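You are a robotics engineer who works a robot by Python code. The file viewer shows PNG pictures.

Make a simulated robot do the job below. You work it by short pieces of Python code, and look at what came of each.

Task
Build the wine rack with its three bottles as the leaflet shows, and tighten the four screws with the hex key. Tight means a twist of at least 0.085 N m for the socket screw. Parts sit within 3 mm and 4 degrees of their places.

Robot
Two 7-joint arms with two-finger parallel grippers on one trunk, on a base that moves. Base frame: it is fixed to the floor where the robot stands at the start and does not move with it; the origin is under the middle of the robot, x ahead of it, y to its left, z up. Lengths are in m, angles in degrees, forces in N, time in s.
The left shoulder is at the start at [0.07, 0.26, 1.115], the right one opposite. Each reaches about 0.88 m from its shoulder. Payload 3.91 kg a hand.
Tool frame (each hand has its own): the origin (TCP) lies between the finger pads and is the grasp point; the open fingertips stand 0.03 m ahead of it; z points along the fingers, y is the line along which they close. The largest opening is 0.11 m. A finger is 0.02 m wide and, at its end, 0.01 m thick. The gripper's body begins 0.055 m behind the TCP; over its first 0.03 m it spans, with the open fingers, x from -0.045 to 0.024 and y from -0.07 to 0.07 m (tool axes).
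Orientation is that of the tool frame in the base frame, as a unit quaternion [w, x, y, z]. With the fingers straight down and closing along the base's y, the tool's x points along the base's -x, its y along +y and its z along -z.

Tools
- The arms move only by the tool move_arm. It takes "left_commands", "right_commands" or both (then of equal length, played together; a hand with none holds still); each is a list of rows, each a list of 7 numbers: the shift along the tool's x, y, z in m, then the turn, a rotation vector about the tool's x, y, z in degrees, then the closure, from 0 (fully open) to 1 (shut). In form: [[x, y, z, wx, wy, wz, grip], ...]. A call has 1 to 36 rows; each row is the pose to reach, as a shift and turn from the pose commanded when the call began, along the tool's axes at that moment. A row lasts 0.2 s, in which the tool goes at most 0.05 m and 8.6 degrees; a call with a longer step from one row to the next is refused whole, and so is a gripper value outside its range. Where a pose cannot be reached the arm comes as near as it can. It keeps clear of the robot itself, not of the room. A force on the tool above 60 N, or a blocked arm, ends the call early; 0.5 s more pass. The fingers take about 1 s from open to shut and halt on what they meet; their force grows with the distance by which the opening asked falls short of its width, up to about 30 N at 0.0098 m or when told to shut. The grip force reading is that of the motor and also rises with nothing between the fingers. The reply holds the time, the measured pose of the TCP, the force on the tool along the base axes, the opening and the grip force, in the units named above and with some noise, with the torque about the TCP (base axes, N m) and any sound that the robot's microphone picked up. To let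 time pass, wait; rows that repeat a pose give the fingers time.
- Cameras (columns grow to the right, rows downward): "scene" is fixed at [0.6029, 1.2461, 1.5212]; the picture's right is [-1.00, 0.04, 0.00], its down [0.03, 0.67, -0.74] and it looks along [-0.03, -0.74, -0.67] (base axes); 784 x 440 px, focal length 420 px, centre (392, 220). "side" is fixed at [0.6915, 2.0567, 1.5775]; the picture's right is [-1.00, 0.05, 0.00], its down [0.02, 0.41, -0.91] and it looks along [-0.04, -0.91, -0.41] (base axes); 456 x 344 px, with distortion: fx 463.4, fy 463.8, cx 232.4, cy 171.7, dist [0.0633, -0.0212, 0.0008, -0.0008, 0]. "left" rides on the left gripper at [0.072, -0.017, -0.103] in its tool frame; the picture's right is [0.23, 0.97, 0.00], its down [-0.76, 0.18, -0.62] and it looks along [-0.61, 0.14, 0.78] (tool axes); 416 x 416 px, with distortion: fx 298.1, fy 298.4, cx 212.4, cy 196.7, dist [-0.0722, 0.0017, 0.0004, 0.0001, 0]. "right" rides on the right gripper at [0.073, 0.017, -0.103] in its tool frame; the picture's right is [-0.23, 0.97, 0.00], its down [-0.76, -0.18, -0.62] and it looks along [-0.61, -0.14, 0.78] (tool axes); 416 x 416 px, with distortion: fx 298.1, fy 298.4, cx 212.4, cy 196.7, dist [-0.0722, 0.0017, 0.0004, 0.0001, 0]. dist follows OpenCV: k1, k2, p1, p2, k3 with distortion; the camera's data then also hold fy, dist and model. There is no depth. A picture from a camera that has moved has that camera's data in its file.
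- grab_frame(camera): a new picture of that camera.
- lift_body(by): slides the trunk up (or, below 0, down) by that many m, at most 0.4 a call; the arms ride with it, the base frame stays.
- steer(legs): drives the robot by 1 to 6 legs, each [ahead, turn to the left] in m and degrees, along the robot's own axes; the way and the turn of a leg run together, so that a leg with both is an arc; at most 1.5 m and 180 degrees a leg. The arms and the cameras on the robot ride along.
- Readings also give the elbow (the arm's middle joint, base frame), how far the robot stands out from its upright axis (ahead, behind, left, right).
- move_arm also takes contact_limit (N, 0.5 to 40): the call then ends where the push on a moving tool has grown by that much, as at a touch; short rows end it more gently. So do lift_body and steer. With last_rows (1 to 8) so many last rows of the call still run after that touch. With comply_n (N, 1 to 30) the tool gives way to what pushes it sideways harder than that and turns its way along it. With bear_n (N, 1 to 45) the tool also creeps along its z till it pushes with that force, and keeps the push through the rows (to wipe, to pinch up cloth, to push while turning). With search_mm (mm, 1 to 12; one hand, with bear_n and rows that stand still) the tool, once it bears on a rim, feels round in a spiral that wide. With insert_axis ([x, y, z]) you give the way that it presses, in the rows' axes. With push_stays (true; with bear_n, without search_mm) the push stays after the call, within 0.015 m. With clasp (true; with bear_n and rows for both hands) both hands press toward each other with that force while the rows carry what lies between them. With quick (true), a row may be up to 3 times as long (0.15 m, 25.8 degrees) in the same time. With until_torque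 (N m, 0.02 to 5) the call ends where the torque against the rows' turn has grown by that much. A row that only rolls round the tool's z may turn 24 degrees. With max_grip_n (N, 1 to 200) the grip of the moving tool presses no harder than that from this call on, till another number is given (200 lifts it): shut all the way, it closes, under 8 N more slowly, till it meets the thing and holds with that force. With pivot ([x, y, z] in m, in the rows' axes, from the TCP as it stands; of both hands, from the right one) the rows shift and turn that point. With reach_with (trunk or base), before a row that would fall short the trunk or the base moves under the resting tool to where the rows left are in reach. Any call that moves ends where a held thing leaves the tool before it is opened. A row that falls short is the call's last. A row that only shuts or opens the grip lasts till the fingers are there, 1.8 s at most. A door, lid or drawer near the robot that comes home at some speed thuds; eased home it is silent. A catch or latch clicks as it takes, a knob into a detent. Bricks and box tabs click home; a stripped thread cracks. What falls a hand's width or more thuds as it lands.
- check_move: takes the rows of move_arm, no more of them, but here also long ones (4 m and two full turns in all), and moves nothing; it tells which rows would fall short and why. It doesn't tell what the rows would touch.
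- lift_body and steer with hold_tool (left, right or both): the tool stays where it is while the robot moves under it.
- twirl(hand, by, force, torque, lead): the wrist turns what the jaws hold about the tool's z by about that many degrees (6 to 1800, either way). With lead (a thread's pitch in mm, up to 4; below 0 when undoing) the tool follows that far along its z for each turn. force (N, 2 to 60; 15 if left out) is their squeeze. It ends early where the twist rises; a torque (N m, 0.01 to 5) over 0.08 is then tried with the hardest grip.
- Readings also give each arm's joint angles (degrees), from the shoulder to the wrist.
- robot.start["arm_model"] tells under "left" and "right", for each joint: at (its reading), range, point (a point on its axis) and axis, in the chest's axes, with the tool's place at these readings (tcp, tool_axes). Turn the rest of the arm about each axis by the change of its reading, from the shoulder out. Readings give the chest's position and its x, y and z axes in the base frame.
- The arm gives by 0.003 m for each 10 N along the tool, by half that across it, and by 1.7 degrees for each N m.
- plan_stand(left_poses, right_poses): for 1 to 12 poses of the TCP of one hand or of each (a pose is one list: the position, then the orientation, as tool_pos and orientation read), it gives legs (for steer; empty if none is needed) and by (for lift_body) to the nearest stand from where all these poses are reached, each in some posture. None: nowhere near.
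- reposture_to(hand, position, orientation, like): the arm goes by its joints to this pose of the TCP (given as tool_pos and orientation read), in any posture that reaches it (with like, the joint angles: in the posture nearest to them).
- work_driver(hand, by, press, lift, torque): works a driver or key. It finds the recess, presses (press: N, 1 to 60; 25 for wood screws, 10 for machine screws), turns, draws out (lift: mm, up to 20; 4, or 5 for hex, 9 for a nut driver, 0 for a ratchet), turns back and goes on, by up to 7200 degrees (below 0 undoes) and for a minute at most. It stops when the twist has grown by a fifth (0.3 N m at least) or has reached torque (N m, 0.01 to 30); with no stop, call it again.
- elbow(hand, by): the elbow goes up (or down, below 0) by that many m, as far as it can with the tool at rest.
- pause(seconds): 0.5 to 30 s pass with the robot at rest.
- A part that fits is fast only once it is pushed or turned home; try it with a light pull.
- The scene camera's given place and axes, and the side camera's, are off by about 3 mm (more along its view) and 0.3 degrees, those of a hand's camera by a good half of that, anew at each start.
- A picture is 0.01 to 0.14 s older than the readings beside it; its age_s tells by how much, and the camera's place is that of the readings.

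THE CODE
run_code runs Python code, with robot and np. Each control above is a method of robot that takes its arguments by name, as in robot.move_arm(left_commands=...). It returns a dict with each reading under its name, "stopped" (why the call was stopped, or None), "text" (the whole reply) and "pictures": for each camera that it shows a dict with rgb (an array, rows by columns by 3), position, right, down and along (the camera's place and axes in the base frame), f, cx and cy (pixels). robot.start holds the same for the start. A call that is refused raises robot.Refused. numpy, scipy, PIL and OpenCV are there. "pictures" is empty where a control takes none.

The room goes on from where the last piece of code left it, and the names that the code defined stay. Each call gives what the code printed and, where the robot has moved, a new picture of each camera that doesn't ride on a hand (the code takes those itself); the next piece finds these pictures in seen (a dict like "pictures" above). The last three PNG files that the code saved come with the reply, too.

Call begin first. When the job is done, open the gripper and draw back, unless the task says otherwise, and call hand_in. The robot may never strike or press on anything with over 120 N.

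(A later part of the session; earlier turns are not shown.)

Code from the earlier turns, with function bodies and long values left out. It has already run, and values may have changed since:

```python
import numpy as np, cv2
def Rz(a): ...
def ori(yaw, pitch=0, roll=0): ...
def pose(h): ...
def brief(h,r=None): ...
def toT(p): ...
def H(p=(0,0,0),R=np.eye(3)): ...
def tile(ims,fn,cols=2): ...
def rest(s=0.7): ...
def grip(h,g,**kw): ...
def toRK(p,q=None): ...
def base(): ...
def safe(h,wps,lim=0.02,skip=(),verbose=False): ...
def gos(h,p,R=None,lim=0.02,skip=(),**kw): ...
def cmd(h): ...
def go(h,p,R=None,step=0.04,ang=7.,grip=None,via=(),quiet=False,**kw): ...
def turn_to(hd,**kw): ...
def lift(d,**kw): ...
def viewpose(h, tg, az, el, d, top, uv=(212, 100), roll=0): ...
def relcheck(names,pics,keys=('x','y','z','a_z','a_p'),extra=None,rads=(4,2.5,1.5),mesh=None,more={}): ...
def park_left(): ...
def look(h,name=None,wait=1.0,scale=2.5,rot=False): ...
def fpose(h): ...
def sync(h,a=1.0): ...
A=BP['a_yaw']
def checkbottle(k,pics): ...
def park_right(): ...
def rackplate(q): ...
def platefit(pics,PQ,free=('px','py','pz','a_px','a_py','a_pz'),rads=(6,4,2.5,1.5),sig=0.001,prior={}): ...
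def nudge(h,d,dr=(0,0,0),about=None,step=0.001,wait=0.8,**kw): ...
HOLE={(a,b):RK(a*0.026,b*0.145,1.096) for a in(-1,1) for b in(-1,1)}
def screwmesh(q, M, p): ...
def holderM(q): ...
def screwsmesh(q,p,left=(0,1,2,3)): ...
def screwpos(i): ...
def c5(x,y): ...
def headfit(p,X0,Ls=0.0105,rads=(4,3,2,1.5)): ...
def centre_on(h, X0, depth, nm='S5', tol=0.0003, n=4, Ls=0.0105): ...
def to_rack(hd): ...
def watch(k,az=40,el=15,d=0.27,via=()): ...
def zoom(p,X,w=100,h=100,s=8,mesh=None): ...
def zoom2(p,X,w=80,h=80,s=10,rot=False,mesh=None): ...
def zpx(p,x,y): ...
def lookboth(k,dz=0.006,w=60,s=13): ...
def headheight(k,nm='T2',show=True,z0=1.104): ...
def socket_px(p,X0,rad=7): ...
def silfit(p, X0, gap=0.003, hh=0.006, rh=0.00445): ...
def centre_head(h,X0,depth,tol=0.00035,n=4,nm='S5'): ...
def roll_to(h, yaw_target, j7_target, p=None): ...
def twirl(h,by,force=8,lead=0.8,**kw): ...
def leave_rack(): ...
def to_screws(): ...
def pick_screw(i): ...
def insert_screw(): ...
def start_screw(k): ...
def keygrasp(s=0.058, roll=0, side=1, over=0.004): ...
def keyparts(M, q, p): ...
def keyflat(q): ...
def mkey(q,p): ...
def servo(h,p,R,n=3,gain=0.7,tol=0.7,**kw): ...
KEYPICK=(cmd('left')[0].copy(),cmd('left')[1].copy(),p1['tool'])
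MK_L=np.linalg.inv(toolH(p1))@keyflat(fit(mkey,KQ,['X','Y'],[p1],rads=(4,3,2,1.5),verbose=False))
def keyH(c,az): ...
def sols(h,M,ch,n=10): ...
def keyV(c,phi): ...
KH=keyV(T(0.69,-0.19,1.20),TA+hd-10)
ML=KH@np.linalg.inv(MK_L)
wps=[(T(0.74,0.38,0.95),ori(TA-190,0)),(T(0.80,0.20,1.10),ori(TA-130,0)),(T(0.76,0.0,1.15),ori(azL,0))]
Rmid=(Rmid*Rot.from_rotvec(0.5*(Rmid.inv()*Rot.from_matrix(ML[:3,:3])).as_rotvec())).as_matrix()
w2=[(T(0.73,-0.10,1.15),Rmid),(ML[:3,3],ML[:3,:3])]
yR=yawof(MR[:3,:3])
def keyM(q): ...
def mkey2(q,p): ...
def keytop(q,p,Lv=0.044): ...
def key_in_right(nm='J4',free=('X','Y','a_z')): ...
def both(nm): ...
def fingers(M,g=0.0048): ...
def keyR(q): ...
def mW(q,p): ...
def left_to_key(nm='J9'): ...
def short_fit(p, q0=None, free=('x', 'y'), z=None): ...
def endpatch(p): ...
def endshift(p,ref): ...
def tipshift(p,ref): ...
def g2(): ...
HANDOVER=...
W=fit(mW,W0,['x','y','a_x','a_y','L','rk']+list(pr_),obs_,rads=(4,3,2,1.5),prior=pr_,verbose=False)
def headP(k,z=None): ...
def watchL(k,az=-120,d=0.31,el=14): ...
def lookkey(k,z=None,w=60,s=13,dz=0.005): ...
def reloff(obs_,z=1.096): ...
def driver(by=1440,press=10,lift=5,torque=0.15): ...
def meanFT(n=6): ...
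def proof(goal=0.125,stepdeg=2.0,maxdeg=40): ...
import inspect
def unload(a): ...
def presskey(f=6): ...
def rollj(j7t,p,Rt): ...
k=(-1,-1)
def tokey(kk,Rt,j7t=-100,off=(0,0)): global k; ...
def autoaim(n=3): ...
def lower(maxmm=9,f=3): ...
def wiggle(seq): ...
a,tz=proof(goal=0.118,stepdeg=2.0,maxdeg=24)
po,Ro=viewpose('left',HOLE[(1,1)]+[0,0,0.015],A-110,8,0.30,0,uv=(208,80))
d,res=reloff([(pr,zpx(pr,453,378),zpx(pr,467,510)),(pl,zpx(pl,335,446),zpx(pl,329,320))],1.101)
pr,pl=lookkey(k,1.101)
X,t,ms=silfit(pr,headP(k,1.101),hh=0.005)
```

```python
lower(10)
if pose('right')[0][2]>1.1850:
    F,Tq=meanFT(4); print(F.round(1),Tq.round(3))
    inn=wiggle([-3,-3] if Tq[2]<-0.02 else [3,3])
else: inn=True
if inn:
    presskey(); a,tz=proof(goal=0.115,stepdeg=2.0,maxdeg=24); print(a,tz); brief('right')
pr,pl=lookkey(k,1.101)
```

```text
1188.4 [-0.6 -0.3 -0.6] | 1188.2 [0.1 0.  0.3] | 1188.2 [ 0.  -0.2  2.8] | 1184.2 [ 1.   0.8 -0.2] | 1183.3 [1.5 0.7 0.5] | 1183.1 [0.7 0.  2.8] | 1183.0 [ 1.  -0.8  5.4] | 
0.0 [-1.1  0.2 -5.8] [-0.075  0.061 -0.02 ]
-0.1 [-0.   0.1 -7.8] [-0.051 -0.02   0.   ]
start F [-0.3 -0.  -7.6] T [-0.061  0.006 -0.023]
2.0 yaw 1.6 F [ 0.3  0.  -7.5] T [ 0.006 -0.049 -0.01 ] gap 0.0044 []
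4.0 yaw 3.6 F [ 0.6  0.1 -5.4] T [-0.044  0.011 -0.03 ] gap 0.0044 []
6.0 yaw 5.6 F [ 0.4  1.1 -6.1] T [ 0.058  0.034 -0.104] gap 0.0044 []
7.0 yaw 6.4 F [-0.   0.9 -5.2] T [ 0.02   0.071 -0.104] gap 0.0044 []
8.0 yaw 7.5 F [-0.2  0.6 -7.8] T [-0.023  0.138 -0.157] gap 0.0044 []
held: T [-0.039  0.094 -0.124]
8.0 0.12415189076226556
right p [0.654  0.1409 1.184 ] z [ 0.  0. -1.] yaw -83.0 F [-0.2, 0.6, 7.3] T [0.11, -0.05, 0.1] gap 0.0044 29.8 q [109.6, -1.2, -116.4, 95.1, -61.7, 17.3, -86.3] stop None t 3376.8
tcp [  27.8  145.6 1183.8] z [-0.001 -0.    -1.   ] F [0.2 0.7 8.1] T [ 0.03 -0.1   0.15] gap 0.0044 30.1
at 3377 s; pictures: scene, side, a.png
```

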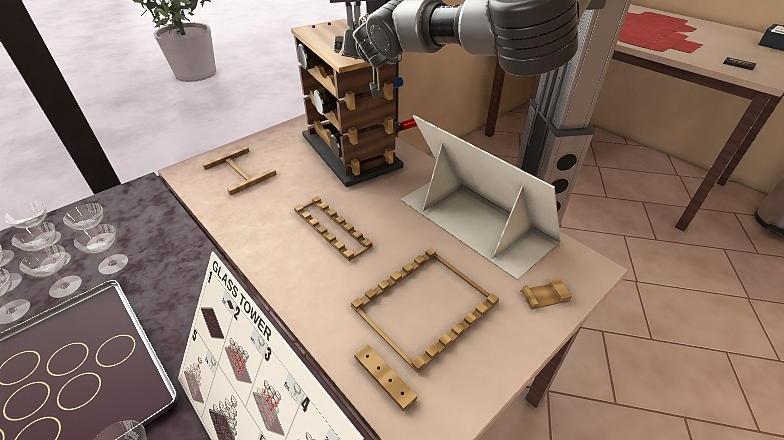

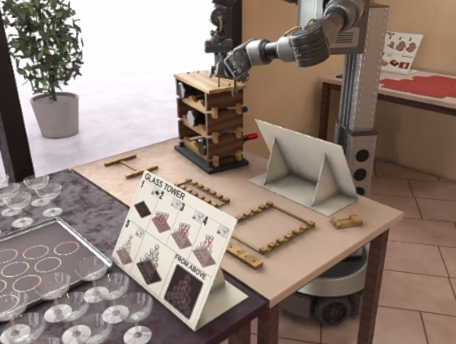

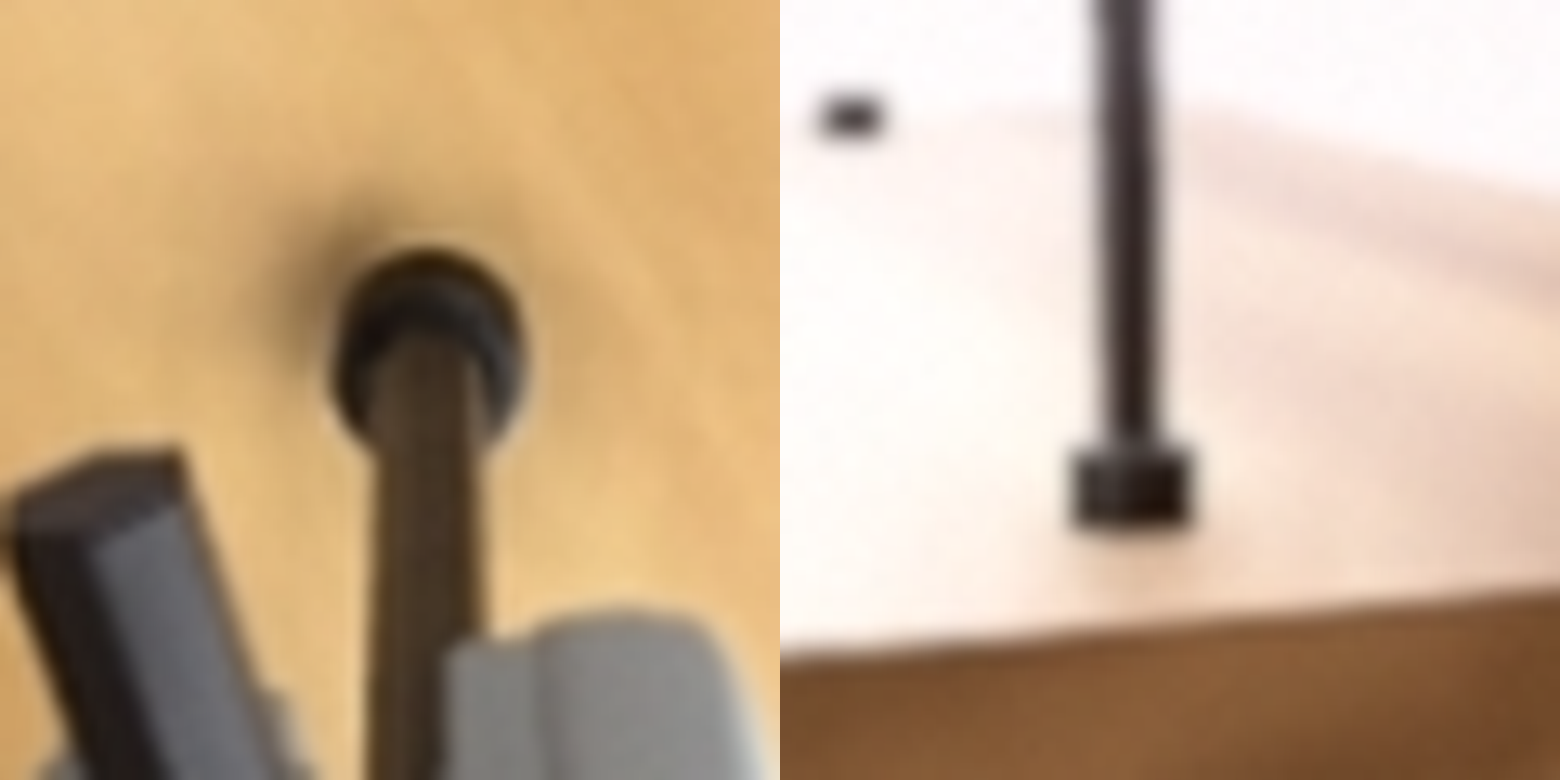

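```python
unload(7)
tokey((-1,1),ori(-80.5,0),off=(0.002,-0.0005))
sync('left'); watchL(k,az=-110,d=0.30,el=8)
pr,pl=lookkey(k,1.101)
X,t,ms=silfit(pr,headP(k,1.101),hh=0.005); print((toRK(X)*1000).round(1),(t*1000).round(2))
```

```text
eased [-0.3 -0.3 -7.3] [-0.048 -0.012 -0.01 ]
right p [0.6547 0.1415 1.1952] z [-0.002 -0.003 -1.   ] yaw -76.4 F [0.0, -0.6, -0.6] T [0.0, 0.01, -0.01] gap 0.0044 29.9 q [111.5, -1.1, -116.3, 95.6, -61.5, 19.1, -92.4] stop None t 3383.0
right p [0.6089 0.1148 1.1933] z [-0.004 -0.002 -1.   ] yaw -80.6 F [0.2, 0.2, -0.7] T [0.02, -0.01, 0.01] gap 0.0044 30.5 q [111.9, 3.0, -114.1, 109.0, -61.6, 13.8, -80.0] stop None t 3387.9
left p [0.5847 0.2866 1.1797] z [ 0.159 -0.889 -0.429] yaw -85.9 F [-0.1, 0.7, 0.3] T [0.01, 0.01, 0.01] gap 0.1097 0.0 q [68.3, 58.3, -90.0, 122.1, -22.0, 10.5, 48.6] stop None t 3389.0
tcp [ -24.2  144.  1193.2] z [-0.005  0.001 -1.   ] F [ 0.1 -0.2 -0.5] T [ 0.02 -0.   -0.01] gap 0.0044 29.9
[ -25.5  146.1 1101. ] [ 1.59 -1.41 92.2 ]
at 3390 s; pictures: scene, side, a.png
```

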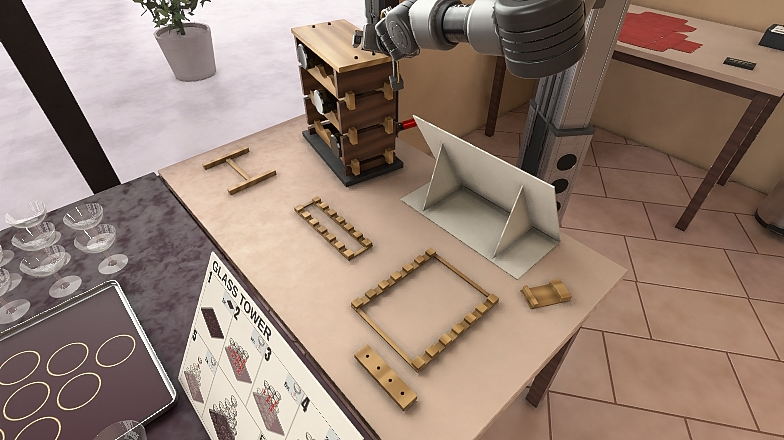

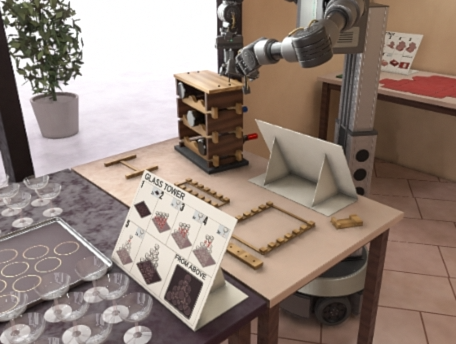

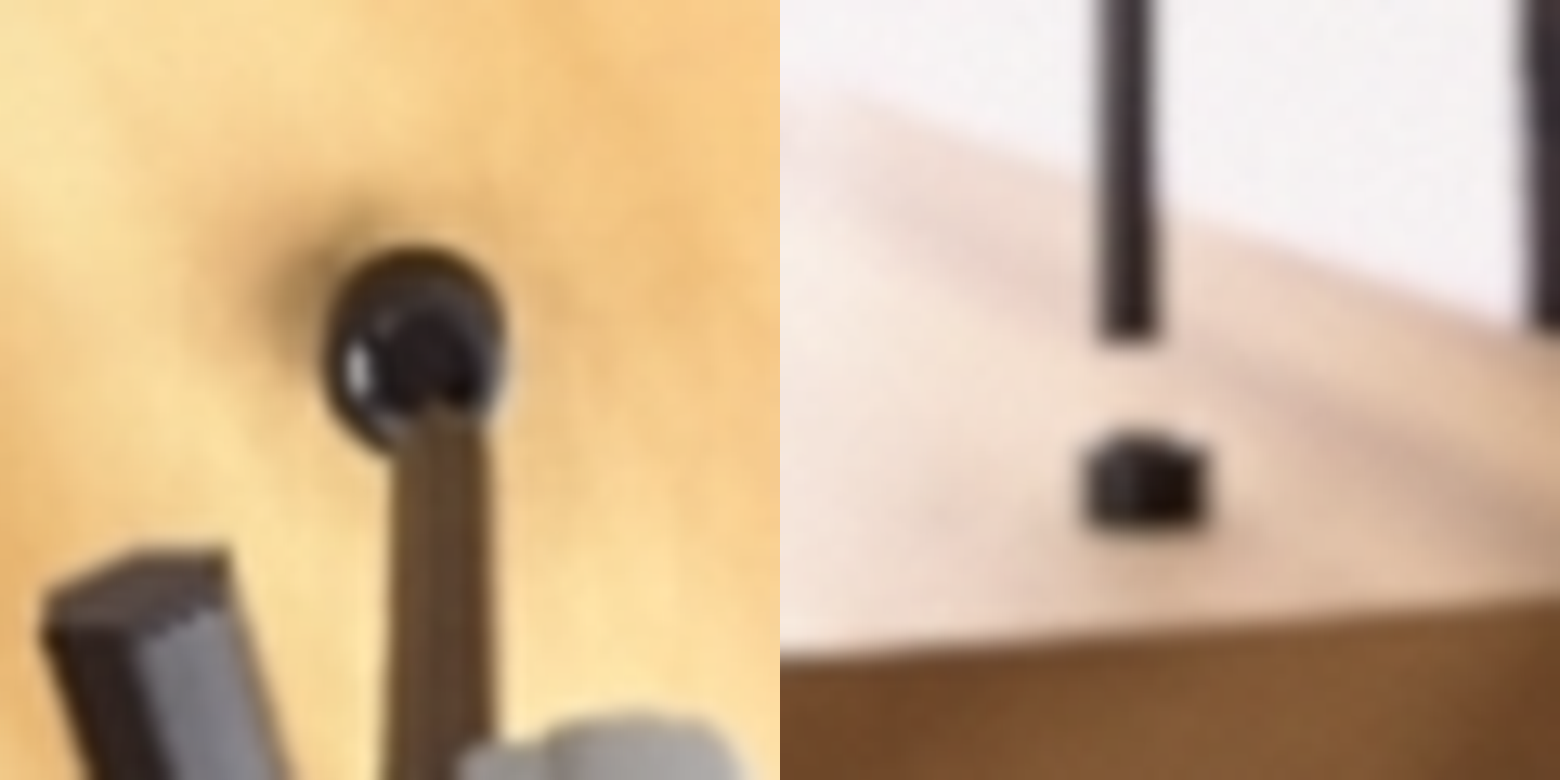

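```python
d,res=reloff([(pr,zpx(pr,416,365),zpx(pr,440,445)),(pl,zpx(pl,366,447),zpx(pl,349,338))],1.101); print(d,res)
nudge('right',[-d[0]/1000*0.9,-d[1]/1000*0.9,-(d[2]-3.5)/1000],step=0.001)
pr,pl=lookkey(k,1.101)
X,t,ms=silfit(pr,headP(k,1.101),hh=0.005); print((toRK(X)*1000).round(1),(t*1000).round(2))
```

```text
[ 0.47 -1.77  7.52] [ 0.13 -0.03 -0.21  0.02]
tcp [ -23.3  147.4 1188.8] z [-0.004 -0.    -1.   ] F [ 1.2 -0.1 -0.8] T [ 0.02 -0.01  0.03] gap 0.0044 30.4
[ -23.9  146.1 1101. ] [-1.26  0.2  87.84]
at 3392 s; pictures: scene, side, a.png
```

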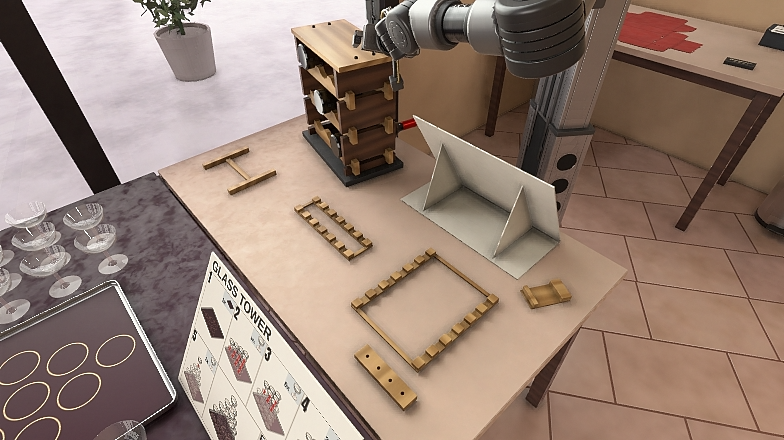

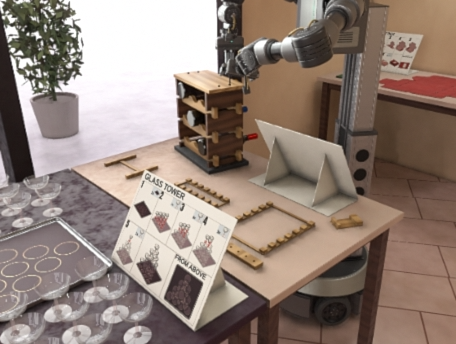

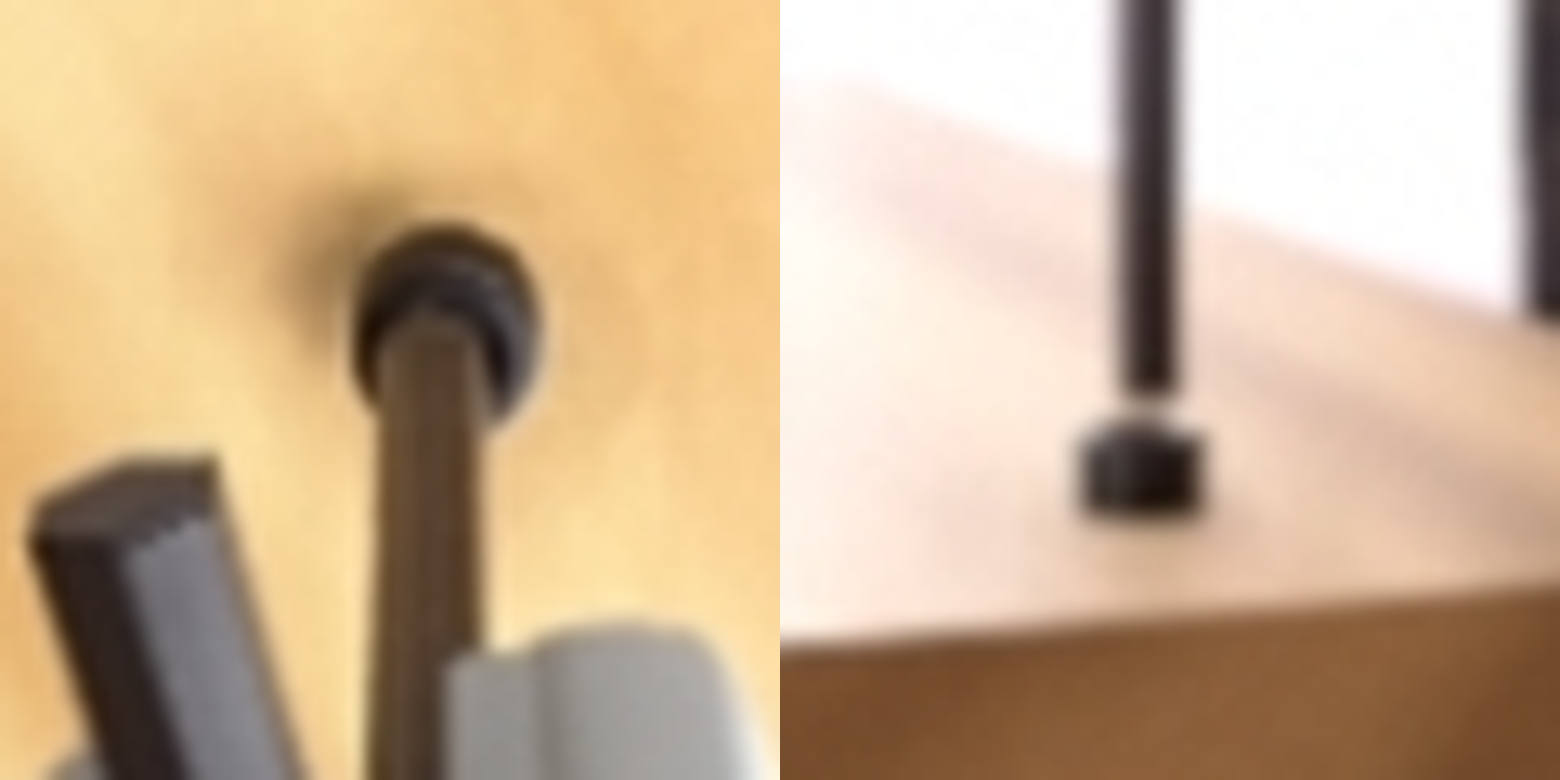

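```python
d,res=reloff([(pr,zpx(pr,447,342),zpx(pr,430,352)),(pl,zpx(pl,363,435),zpx(pl,370,391))],1.101); print(d,res)
nudge('right',[-d[0]/1000*0.7,-d[1]/1000*0.7,0],step=0.001)
lower(10)
if pose('right')[0][2]>1.1850:
    F,Tq=meanFT(4); print(F.round(1),Tq.round(3))
    inn=wiggle([-3,-3] if Tq[2]<-0.02 else [3,3])
else: inn=True
if inn:
    presskey(); a,tz=proof(goal=0.115,stepdeg=2.0,maxdeg=24); print(a,tz); brief('right')
pr,pl=lookkey(k,1.101)
```

```text
[-0.26  1.09  3.29] [ 0.06 -0.02 -0.09  0.01]
1186.8 [ 0.2 -0.2 -0.4] | 1186.6 [-0.2 -0.2 -0.6] | 1186.7 [-0.3 -0.3  2.8] | 1186.7 [-0.4 -0.2  3. ] | 
[-0.4  0.1 -3.3] [-0.001 -0.001  0.013]
3 yaw -83.8 z 1186.0 [ 1.2  0.5 -1.4] [ 0.018  0.004 -0.001]
0.0 [ 1.  -0.6 -1.5] [-0.046  0.003  0.014]
-1.6 [ 1.1  0.5 -0.4] [0.05  0.038 0.014]
-1.6 [ 1.  -0.3  0.1] [-0.001  0.015 -0.021]
-2.4 [ 1.9  0.3 -1.2] [ 0.055 -0.021  0.019]
-2.5 [ 1.7 -0.2 -3.9] [ 0.008 -0.043 -0.031]
-2.5 [ 1.1 -0.7 -3.6] [-0.059 -0.014  0.03 ]
-2.6 [ 0.1 -0.2 -5.4] [-0.025 -0.01  -0.   ]
-2.6 [-0.4 -1.3 -8. ] [-0.018  0.038 -0.019]
start F [-0.1 -0.7 -7.7] T [-0.026  0.006  0.002]
2.0 yaw 2.0 F [-1.  -0.3 -5.5] T [-0.034  0.062 -0.033] gap 0.0044 []
4.0 yaw 3.7 F [-0.7  0.3 -8. ] T [ 0.014  0.066 -0.117] gap 0.0044 []
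held: T [-0.025  0.057 -0.081]
5.0 yaw 4.7 F [ 0.6  0.3 -4.8] T [-0.063  0.071 -0.139] gap 0.0044 []
held: T [-0.047  0.071 -0.124]
5.0 0.12377247130171631
right p [0.6102 0.1164 1.1839] z [-0.004  0.001 -1.   ] yaw -88.4 F [-0.4, 1.0, 5.4] T [0.13, -0.08, 0.11] gap 0.0044 29.9 q [109.9, 2.9, -113.9, 108.5, -62.2, 12.0, -72.6] stop None t 3438.1
tcp [ -23.7  145.3 1183.7] z [-0.004  0.003 -1.   ] F [0.3 0.3 5.5] T [ 0.04 -0.1   0.13] gap 0.0044 29.8
at 3439 s; pictures: scene, side, a.png
```

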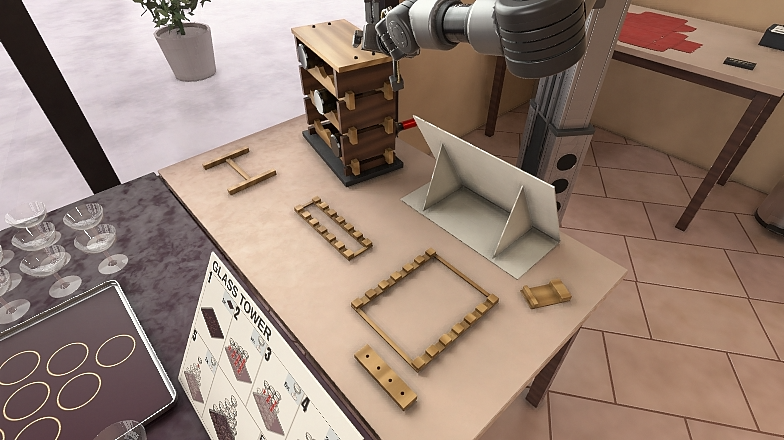

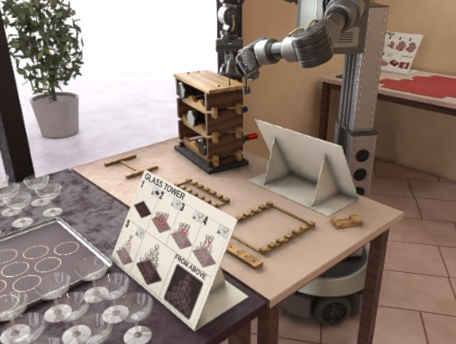

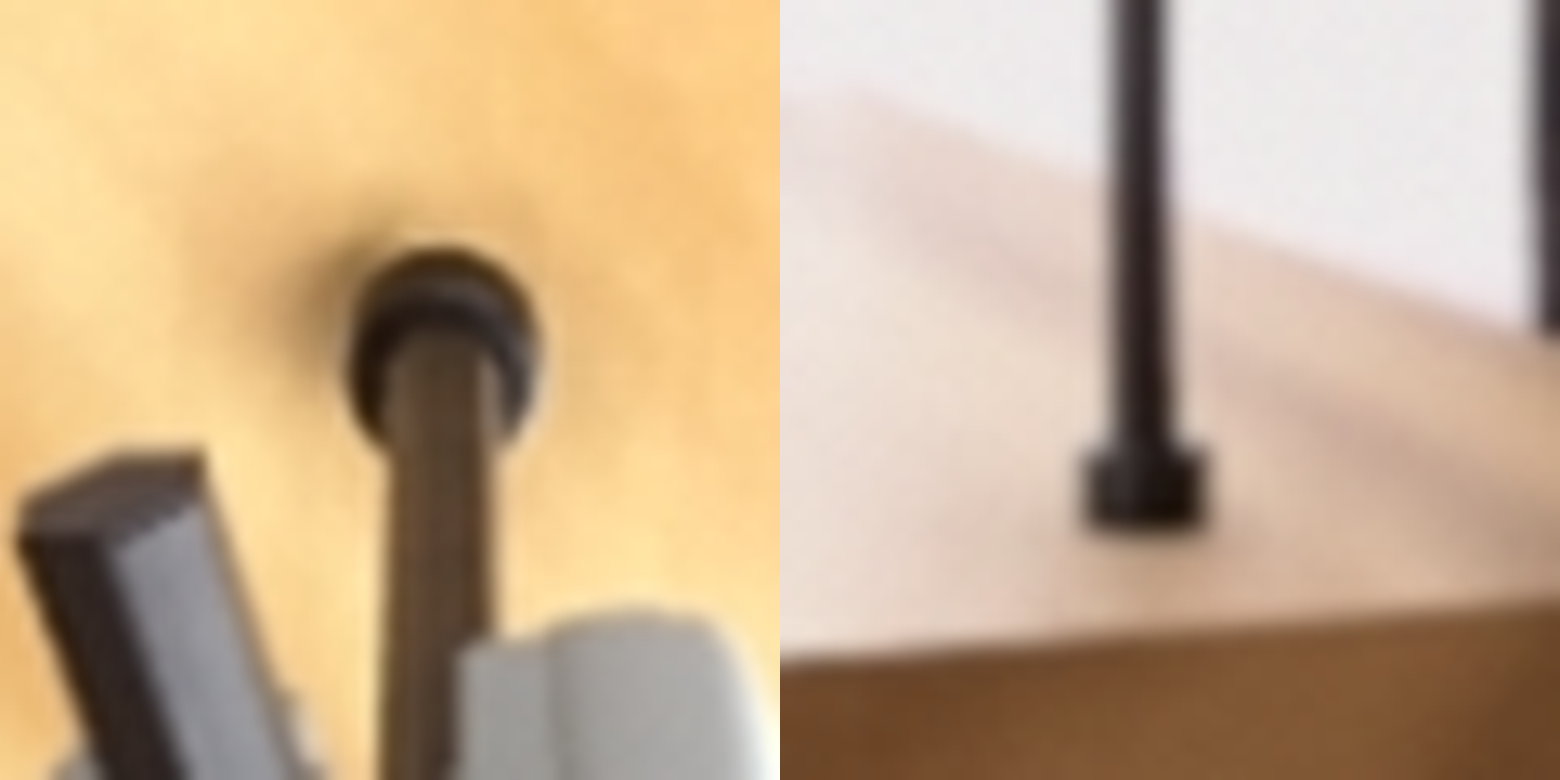

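```python
unload(6)
nudge('right',[0,0,0.04],step=0.008); brief('right')
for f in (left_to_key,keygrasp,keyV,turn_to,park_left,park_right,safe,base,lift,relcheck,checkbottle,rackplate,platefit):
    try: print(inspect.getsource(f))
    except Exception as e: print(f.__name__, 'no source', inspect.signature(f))
np.set_printoptions(precision=4,suppress=True)
print(HANDOVER); print('KEYPICK',KEYPICK); print('MK_L',MK_L); print('ML',ML); print('Rmid',Rmid); print('KH',KH,'yR',yR,'W',W)
print(len(wps),len(w2))
for p_,R_ in wps+w2: print(toT(p_).round(3),R_[:,2].round(2),R_[:,0].round(2))
```

```text
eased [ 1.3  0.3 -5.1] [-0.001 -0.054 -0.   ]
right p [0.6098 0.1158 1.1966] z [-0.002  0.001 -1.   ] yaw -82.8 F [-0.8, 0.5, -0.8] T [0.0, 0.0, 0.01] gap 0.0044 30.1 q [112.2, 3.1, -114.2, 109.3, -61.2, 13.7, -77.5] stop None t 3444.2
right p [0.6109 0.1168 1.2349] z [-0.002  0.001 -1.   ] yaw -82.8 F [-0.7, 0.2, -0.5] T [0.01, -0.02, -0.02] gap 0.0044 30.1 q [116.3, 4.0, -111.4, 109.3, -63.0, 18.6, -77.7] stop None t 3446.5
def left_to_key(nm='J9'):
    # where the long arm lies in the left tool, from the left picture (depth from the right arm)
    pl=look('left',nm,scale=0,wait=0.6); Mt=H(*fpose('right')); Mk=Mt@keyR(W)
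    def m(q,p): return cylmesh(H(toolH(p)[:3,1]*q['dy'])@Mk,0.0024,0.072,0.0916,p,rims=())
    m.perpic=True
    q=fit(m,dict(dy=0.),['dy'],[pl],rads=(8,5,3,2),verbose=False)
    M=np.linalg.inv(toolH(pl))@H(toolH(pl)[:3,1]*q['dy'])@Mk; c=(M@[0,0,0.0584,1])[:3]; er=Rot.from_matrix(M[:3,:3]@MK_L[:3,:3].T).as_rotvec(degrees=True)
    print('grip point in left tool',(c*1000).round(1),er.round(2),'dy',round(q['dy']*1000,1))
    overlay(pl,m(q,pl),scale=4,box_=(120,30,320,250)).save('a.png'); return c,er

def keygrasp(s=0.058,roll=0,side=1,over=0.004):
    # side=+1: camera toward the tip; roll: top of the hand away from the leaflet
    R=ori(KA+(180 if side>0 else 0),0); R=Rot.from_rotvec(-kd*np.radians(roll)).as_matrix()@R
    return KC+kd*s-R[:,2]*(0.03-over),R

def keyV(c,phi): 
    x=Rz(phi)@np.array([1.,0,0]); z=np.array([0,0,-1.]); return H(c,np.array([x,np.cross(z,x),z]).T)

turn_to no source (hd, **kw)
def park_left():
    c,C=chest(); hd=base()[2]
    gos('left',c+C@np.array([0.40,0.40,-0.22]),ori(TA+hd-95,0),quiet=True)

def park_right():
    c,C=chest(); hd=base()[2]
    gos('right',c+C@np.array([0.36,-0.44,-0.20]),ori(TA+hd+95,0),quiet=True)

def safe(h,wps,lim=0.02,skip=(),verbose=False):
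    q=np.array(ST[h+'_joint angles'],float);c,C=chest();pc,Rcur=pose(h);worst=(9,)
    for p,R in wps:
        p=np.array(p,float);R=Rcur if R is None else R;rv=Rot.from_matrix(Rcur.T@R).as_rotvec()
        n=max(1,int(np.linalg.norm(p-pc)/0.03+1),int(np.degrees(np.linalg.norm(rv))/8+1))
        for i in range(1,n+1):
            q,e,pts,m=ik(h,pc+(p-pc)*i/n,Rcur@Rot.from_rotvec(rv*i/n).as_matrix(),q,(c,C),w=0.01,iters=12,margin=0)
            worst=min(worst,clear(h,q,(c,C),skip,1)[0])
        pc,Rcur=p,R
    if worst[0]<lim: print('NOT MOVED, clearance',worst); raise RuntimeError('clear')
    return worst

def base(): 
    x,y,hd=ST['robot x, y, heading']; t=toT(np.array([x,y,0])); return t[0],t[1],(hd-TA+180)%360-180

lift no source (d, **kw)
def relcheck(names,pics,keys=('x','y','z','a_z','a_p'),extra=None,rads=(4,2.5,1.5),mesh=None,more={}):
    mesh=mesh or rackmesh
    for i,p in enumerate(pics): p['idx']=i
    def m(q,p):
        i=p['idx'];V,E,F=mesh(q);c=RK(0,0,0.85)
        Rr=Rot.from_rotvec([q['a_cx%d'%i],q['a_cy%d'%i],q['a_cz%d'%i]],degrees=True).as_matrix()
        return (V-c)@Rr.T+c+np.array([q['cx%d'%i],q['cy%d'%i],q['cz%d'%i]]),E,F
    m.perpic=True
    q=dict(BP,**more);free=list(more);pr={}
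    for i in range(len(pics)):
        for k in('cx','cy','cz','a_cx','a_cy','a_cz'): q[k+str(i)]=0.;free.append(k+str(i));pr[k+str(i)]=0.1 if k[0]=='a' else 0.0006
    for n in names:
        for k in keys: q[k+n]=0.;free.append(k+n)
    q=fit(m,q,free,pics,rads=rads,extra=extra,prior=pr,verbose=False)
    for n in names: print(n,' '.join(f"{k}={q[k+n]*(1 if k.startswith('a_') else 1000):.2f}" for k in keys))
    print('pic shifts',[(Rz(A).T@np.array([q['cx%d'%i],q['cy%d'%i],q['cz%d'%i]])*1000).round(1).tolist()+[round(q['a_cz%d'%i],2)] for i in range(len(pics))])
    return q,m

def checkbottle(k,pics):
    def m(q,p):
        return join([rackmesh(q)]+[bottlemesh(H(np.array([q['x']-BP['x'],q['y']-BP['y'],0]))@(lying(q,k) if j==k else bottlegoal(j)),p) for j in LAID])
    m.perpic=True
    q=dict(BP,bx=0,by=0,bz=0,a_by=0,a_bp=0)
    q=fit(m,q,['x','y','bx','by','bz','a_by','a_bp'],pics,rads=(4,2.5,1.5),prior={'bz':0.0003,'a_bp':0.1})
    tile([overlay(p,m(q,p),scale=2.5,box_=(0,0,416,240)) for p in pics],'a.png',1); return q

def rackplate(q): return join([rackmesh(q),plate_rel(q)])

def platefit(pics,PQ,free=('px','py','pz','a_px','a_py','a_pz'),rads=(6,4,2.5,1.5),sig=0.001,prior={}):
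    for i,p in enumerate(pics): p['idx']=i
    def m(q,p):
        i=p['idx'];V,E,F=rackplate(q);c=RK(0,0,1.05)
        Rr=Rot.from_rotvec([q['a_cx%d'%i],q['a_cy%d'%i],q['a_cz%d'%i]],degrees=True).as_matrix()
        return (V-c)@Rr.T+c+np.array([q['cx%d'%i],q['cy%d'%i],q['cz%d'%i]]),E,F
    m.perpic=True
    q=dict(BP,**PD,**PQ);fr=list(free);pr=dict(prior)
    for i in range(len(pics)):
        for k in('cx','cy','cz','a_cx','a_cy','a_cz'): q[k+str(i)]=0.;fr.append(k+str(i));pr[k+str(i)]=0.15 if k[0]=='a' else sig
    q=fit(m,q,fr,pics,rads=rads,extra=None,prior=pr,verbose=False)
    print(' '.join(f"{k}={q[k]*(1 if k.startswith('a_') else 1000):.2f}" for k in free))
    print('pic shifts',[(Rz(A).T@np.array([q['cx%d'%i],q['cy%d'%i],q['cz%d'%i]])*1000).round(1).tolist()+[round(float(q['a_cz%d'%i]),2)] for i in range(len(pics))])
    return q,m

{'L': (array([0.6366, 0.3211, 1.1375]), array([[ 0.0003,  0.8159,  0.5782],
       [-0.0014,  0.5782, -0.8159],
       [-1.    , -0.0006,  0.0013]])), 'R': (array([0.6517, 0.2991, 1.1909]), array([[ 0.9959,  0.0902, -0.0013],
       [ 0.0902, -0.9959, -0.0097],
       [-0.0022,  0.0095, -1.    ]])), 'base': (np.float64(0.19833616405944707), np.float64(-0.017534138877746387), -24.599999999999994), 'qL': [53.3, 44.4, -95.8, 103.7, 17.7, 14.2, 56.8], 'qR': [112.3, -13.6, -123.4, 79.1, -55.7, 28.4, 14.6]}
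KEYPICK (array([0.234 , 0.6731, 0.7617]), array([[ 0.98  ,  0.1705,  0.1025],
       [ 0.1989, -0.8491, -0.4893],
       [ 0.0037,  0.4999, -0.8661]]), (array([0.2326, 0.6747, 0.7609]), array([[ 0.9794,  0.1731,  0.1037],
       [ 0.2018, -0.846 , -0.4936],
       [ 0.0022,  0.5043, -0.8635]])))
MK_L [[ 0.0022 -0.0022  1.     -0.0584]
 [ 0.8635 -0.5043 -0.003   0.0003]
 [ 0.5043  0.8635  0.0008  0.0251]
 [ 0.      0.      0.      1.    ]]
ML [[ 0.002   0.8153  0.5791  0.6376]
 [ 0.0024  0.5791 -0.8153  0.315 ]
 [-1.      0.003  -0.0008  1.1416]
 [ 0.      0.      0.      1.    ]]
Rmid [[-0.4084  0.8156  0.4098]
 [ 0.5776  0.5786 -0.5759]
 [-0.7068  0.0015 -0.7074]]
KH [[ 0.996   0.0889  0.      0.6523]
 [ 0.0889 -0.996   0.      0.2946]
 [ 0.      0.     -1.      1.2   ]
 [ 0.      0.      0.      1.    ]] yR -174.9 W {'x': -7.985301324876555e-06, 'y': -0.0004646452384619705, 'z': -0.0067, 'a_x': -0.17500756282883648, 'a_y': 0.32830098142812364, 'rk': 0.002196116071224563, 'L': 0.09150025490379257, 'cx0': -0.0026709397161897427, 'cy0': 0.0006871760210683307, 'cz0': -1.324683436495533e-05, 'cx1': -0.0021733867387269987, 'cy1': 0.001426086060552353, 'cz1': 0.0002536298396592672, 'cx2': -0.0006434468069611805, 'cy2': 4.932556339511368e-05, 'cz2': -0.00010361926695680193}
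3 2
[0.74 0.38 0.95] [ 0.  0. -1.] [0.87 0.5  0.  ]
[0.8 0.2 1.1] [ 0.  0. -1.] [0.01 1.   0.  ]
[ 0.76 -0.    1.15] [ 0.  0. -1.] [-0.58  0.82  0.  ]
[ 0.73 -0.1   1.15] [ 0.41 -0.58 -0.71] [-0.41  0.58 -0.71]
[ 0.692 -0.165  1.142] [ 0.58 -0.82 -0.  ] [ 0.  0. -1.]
at 3446 s; pictures: scene, side
```

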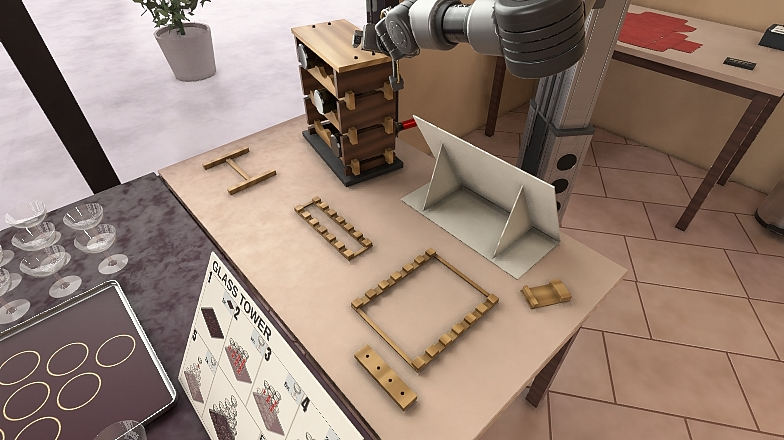

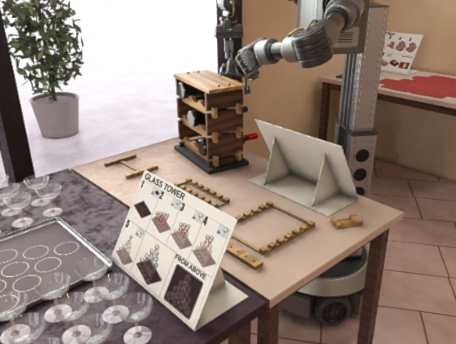

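```python
sync('left')
pL,RL=ML[:3,3],ML[:3,:3]
pback=pL-RL[:,2]*0.14+[0,0,0.03]
print(toT(pback),toT(cmd('left')[0]))
gos('left',pback,RL,quiet=True,grip=0.0); brief('left')
nudge('right',[0,0,0.02],step=0.008)
r=turn_to(-24.6); print(base()); sync('left'); sync('right'); brief('left'); brief('right')
```

```text
[ 0.7023 -0.0253  1.1717] [ 0.6314 -0.154   1.1789]
left p [0.5571 0.4297 1.166 ] z [ 0.579 -0.815  0.001] yaw -54.6 F [0.4, -0.4, -0.9] T [-0.01, 0.05, -0.01] gap 0.1097 0.0 q [37.0, 76.6, -88.4, 117.9, 25.8, 26.2, 54.3] stop None t 3448.3
base [  0.198  -0.015 -24.8  ] None
(np.float64(0.19790939658663606), np.float64(-0.01523025747364798), -24.80000000000001)
left p [0.4937 0.4936 1.1663] z [ 0.713 -0.701  0.004] yaw -44.5 F [-0.2, 0.1, 0.7] T [-0.02, 0.01, 0.02] gap 0.1097 0.0 q [36.8, 76.5, -88.3, 117.9, 26.0, 26.3, 54.5] stop None t 3452.7
right p [0.602  0.1966 1.2561] z [-0.003  0.002 -1.   ] yaw -72.5 F [-0.7, 0.2, 0.2] T [-0.01, -0.03, 0.0] gap 0.0044 29.5 q [118.4, 4.3, -110.0, 109.2, -63.9, 21.2, -77.7] stop None t 3452.7
at 3453 s; pictures: scene, side
```

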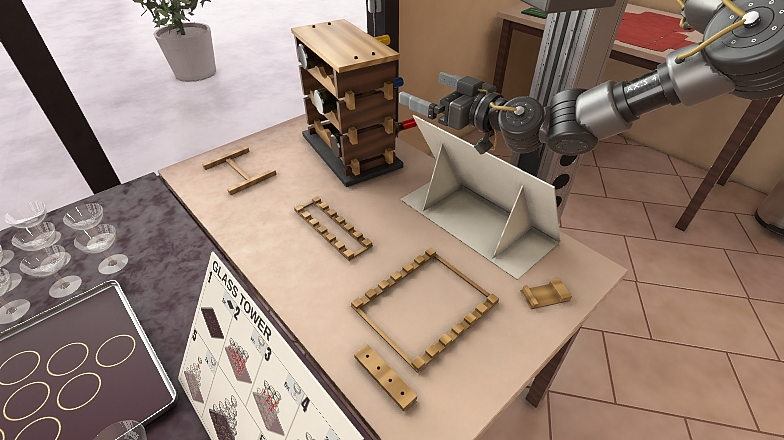

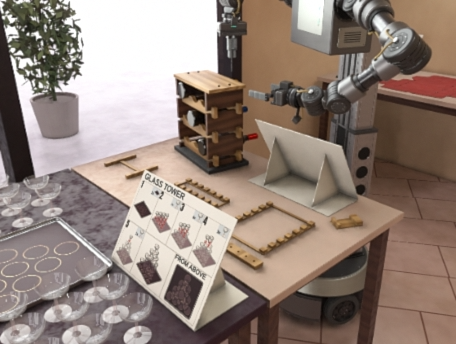

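```python
pR=HANDOVER['R'][0]; RR=ori(yR,0)
ph=pR.copy(); ph[2]=1.25
gos('right',ph,ori(-120,0),quiet=True,step=0.02); gos('right',ph,RR,quiet=True,ang=8); gos('right',pR,RR,quiet=True,step=0.015); rest(0.6); brief('right')
Mk=H(*fpose('right'))@keyR(W); MLt=Mk@np.linalg.inv(MK_L); print(MLt, HANDOVER['L'][0])
pL,RL=MLt[:3,3],MLt[:3,:3]
gos('left',pL-RL[:,2]*0.12,RL,quiet=True,grip=0.7,step=0.02)
gos('left',pL-RL[:,2]*0.05,RL,quiet=True,grip=0.7,step=0.01); rest(0.6); brief('left')
c,er=left_to_key()
```

```text
right p [0.651  0.3012 1.1913] z [ 0.    -0.002 -1.   ] yaw -174.8 F [0.1, -0.3, -0.1] T [-0.01, -0.01, 0.0] gap 0.0044 30.4 q [106.6, -11.3, -113.0, 76.2, -68.1, 22.0, 8.2] stop None t 3459.1
[[ 0.0076  0.8144  0.5803  0.6367]
 [-0.0012  0.5803 -0.8144  0.3218]
 [-1.      0.0055  0.0053  1.1397]
 [ 0.      0.      0.      1.    ]] [0.6366 0.3211 1.1375]
left p [0.6097 0.3641 1.1388] z [ 0.581 -0.814  0.008] yaw -54.5 F [-0.2, 1.5, 0.1] T [0.04, 0.04, 0.03] gap 0.0334 0.0 q [46.4, 51.4, -86.7, 106.2, 12.4, 19.5, 54.0] stop None t 3463.9
grip point in left tool [-1.4 -3.5 75.3] [ 0.11  0.11 -0.01] dy -1.6
at 3464 s; pictures: scene, side, a.png
```

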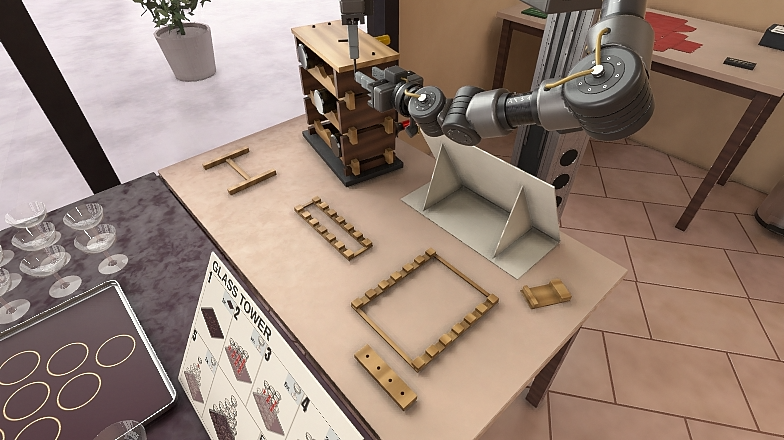

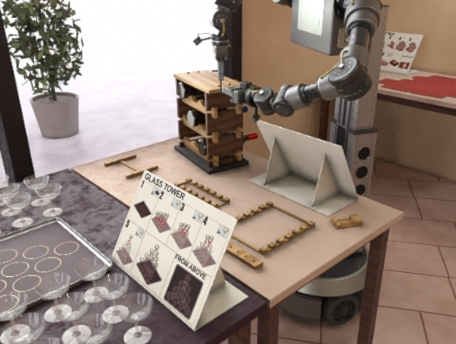

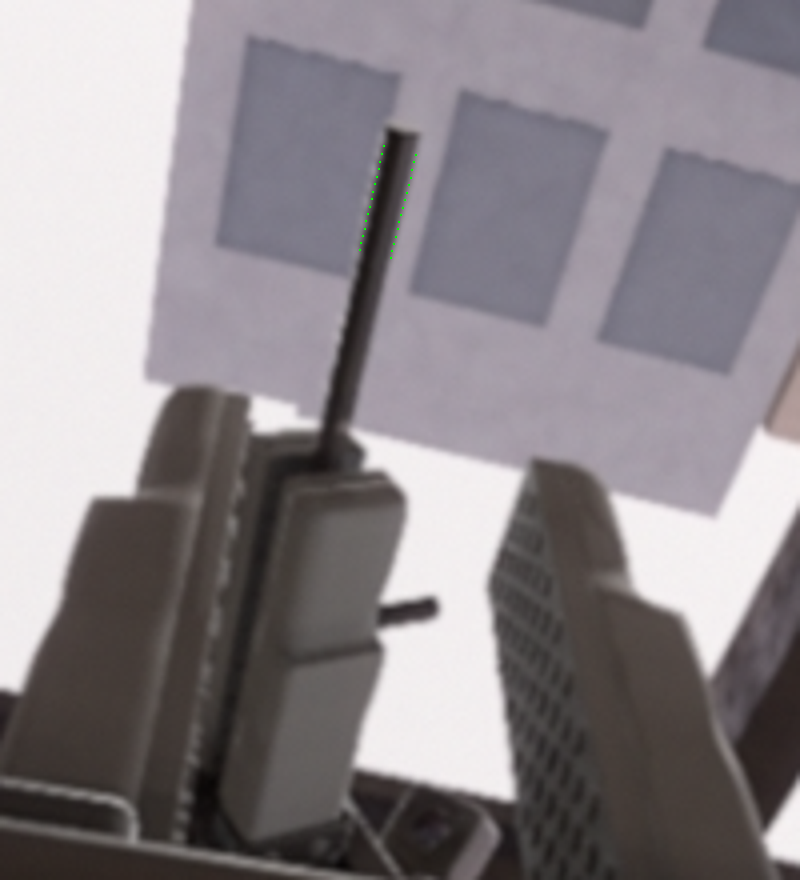

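```python
pc,Rc_=cmd('left')
go('left',pc+Rc_@np.array([c[0],c[1],0.025]),Rc_,step=0.005,quiet=True); rest(0.6)
c,er=left_to_key()
pc,Rc_=cmd('left')
r=go('left',pc+Rc_@np.array([c[0]*0.7,c[1]*0.8,c[2]-0.0252]),Rc_,step=0.004,quiet=True,contact_limit=3); rest(0.6); brief('left'); brief('right')
c,er=left_to_key()
```

```text
grip point in left tool [ 1.5  1.3 51.1] [ 0.12  0.17 -0.08] dy -1.7
left p [0.6352 0.321  1.1407] z [ 0.583 -0.813  0.009] yaw -54.4 F [0.2, -0.2, 0.1] T [0.02, 0.0, 0.0] gap 0.0334 0.1 q [47.3, 44.6, -85.7, 104.3, 10.7, 14.5, 53.6] stop None t 3469.8
right p [0.6511 0.3011 1.1912] z [ 0.    -0.002 -1.   ] yaw -174.8 F [0.5, -0.3, -0.9] T [-0.04, -0.02, 0.02] gap 0.0044 30.0 q [106.6, -11.3, -113.1, 76.2, -68.0, 22.0, 8.2] stop None t 3469.8
grip point in left tool [ 0.5  0.5 25.2] [ 0.13  0.19 -0.13] dy -1.7
at 3470 s; pictures: scene, side, a.png
```

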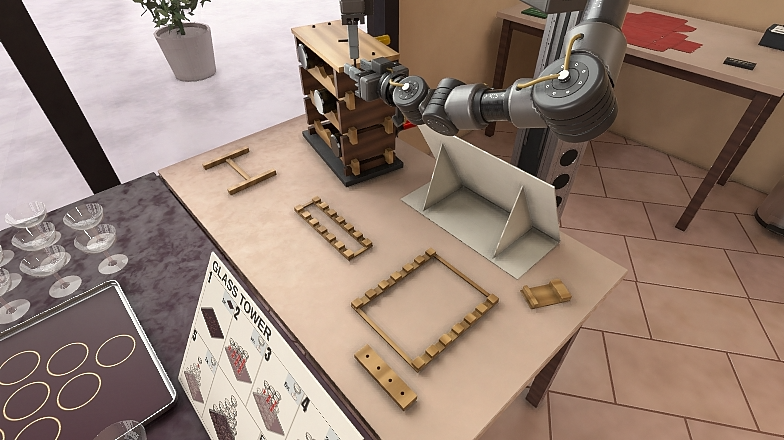

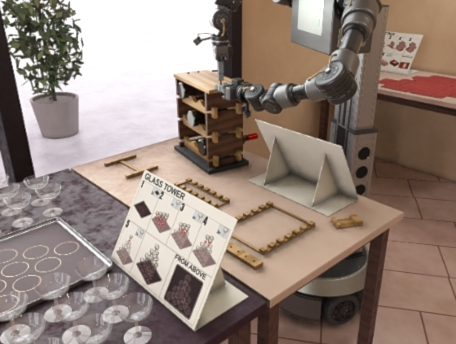

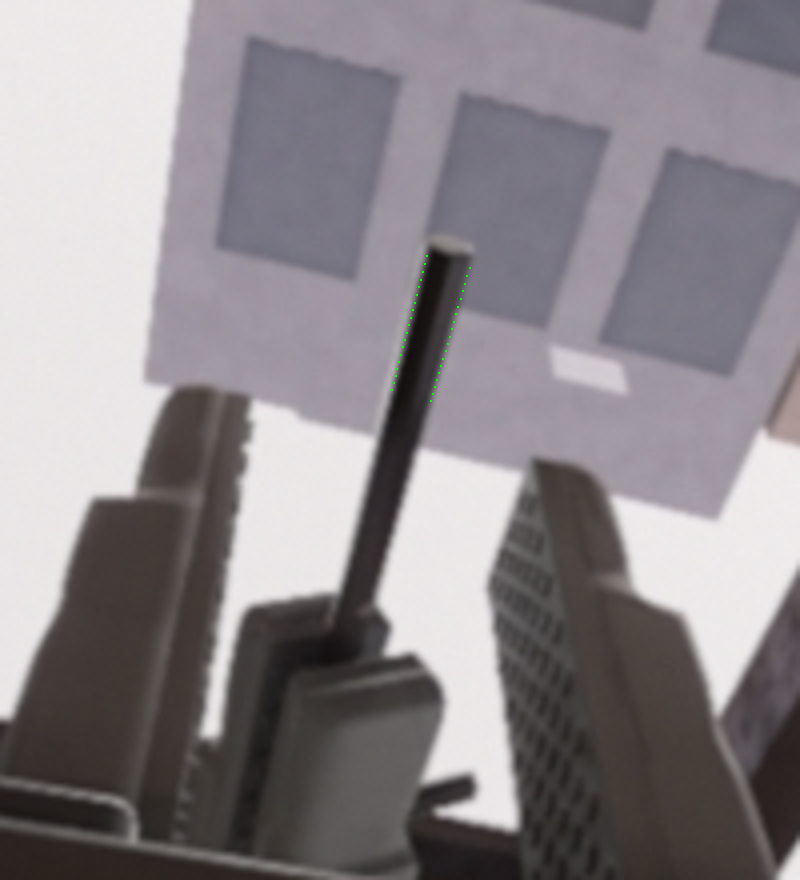

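```python
grip('left',0.9); rest(0.5)
r=grip('left',1.0,max_grip_n=200); rest(0.8); brief('left'); brief('right')
pl=look('left','J8',scale=0,wait=0); pr=look('right','J7',scale=0,wait=0)
from PIL import Image
tile([Image.fromarray(pl['rgb']).resize((832,832),Image.LANCZOS),Image.fromarray(pr['rgb']).resize((832,832),Image.LANCZOS)],'a.png')
```

```text
left p [0.6357 0.3214 1.1408] z [ 0.58  -0.815  0.006] yaw -54.5 F [-0.5, 0.4, 1.1] T [-0.06, 0.09, 0.03] gap 0.0043 30.0 q [47.3, 44.6, -85.6, 104.2, 10.7, 14.5, 53.8] stop None t 3473.1
right p [0.6511 0.3012 1.1914] z [ 0.004  0.    -1.   ] yaw -174.7 F [-0.2, -0.6, 1.0] T [0.05, -0.07, -0.02] gap 0.0044 30.6 q [106.6, -11.3, -113.0, 76.3, -68.0, 21.8, 8.3] stop None t 3473.1
at 3473 s; pictures: scene, side, a.png
```

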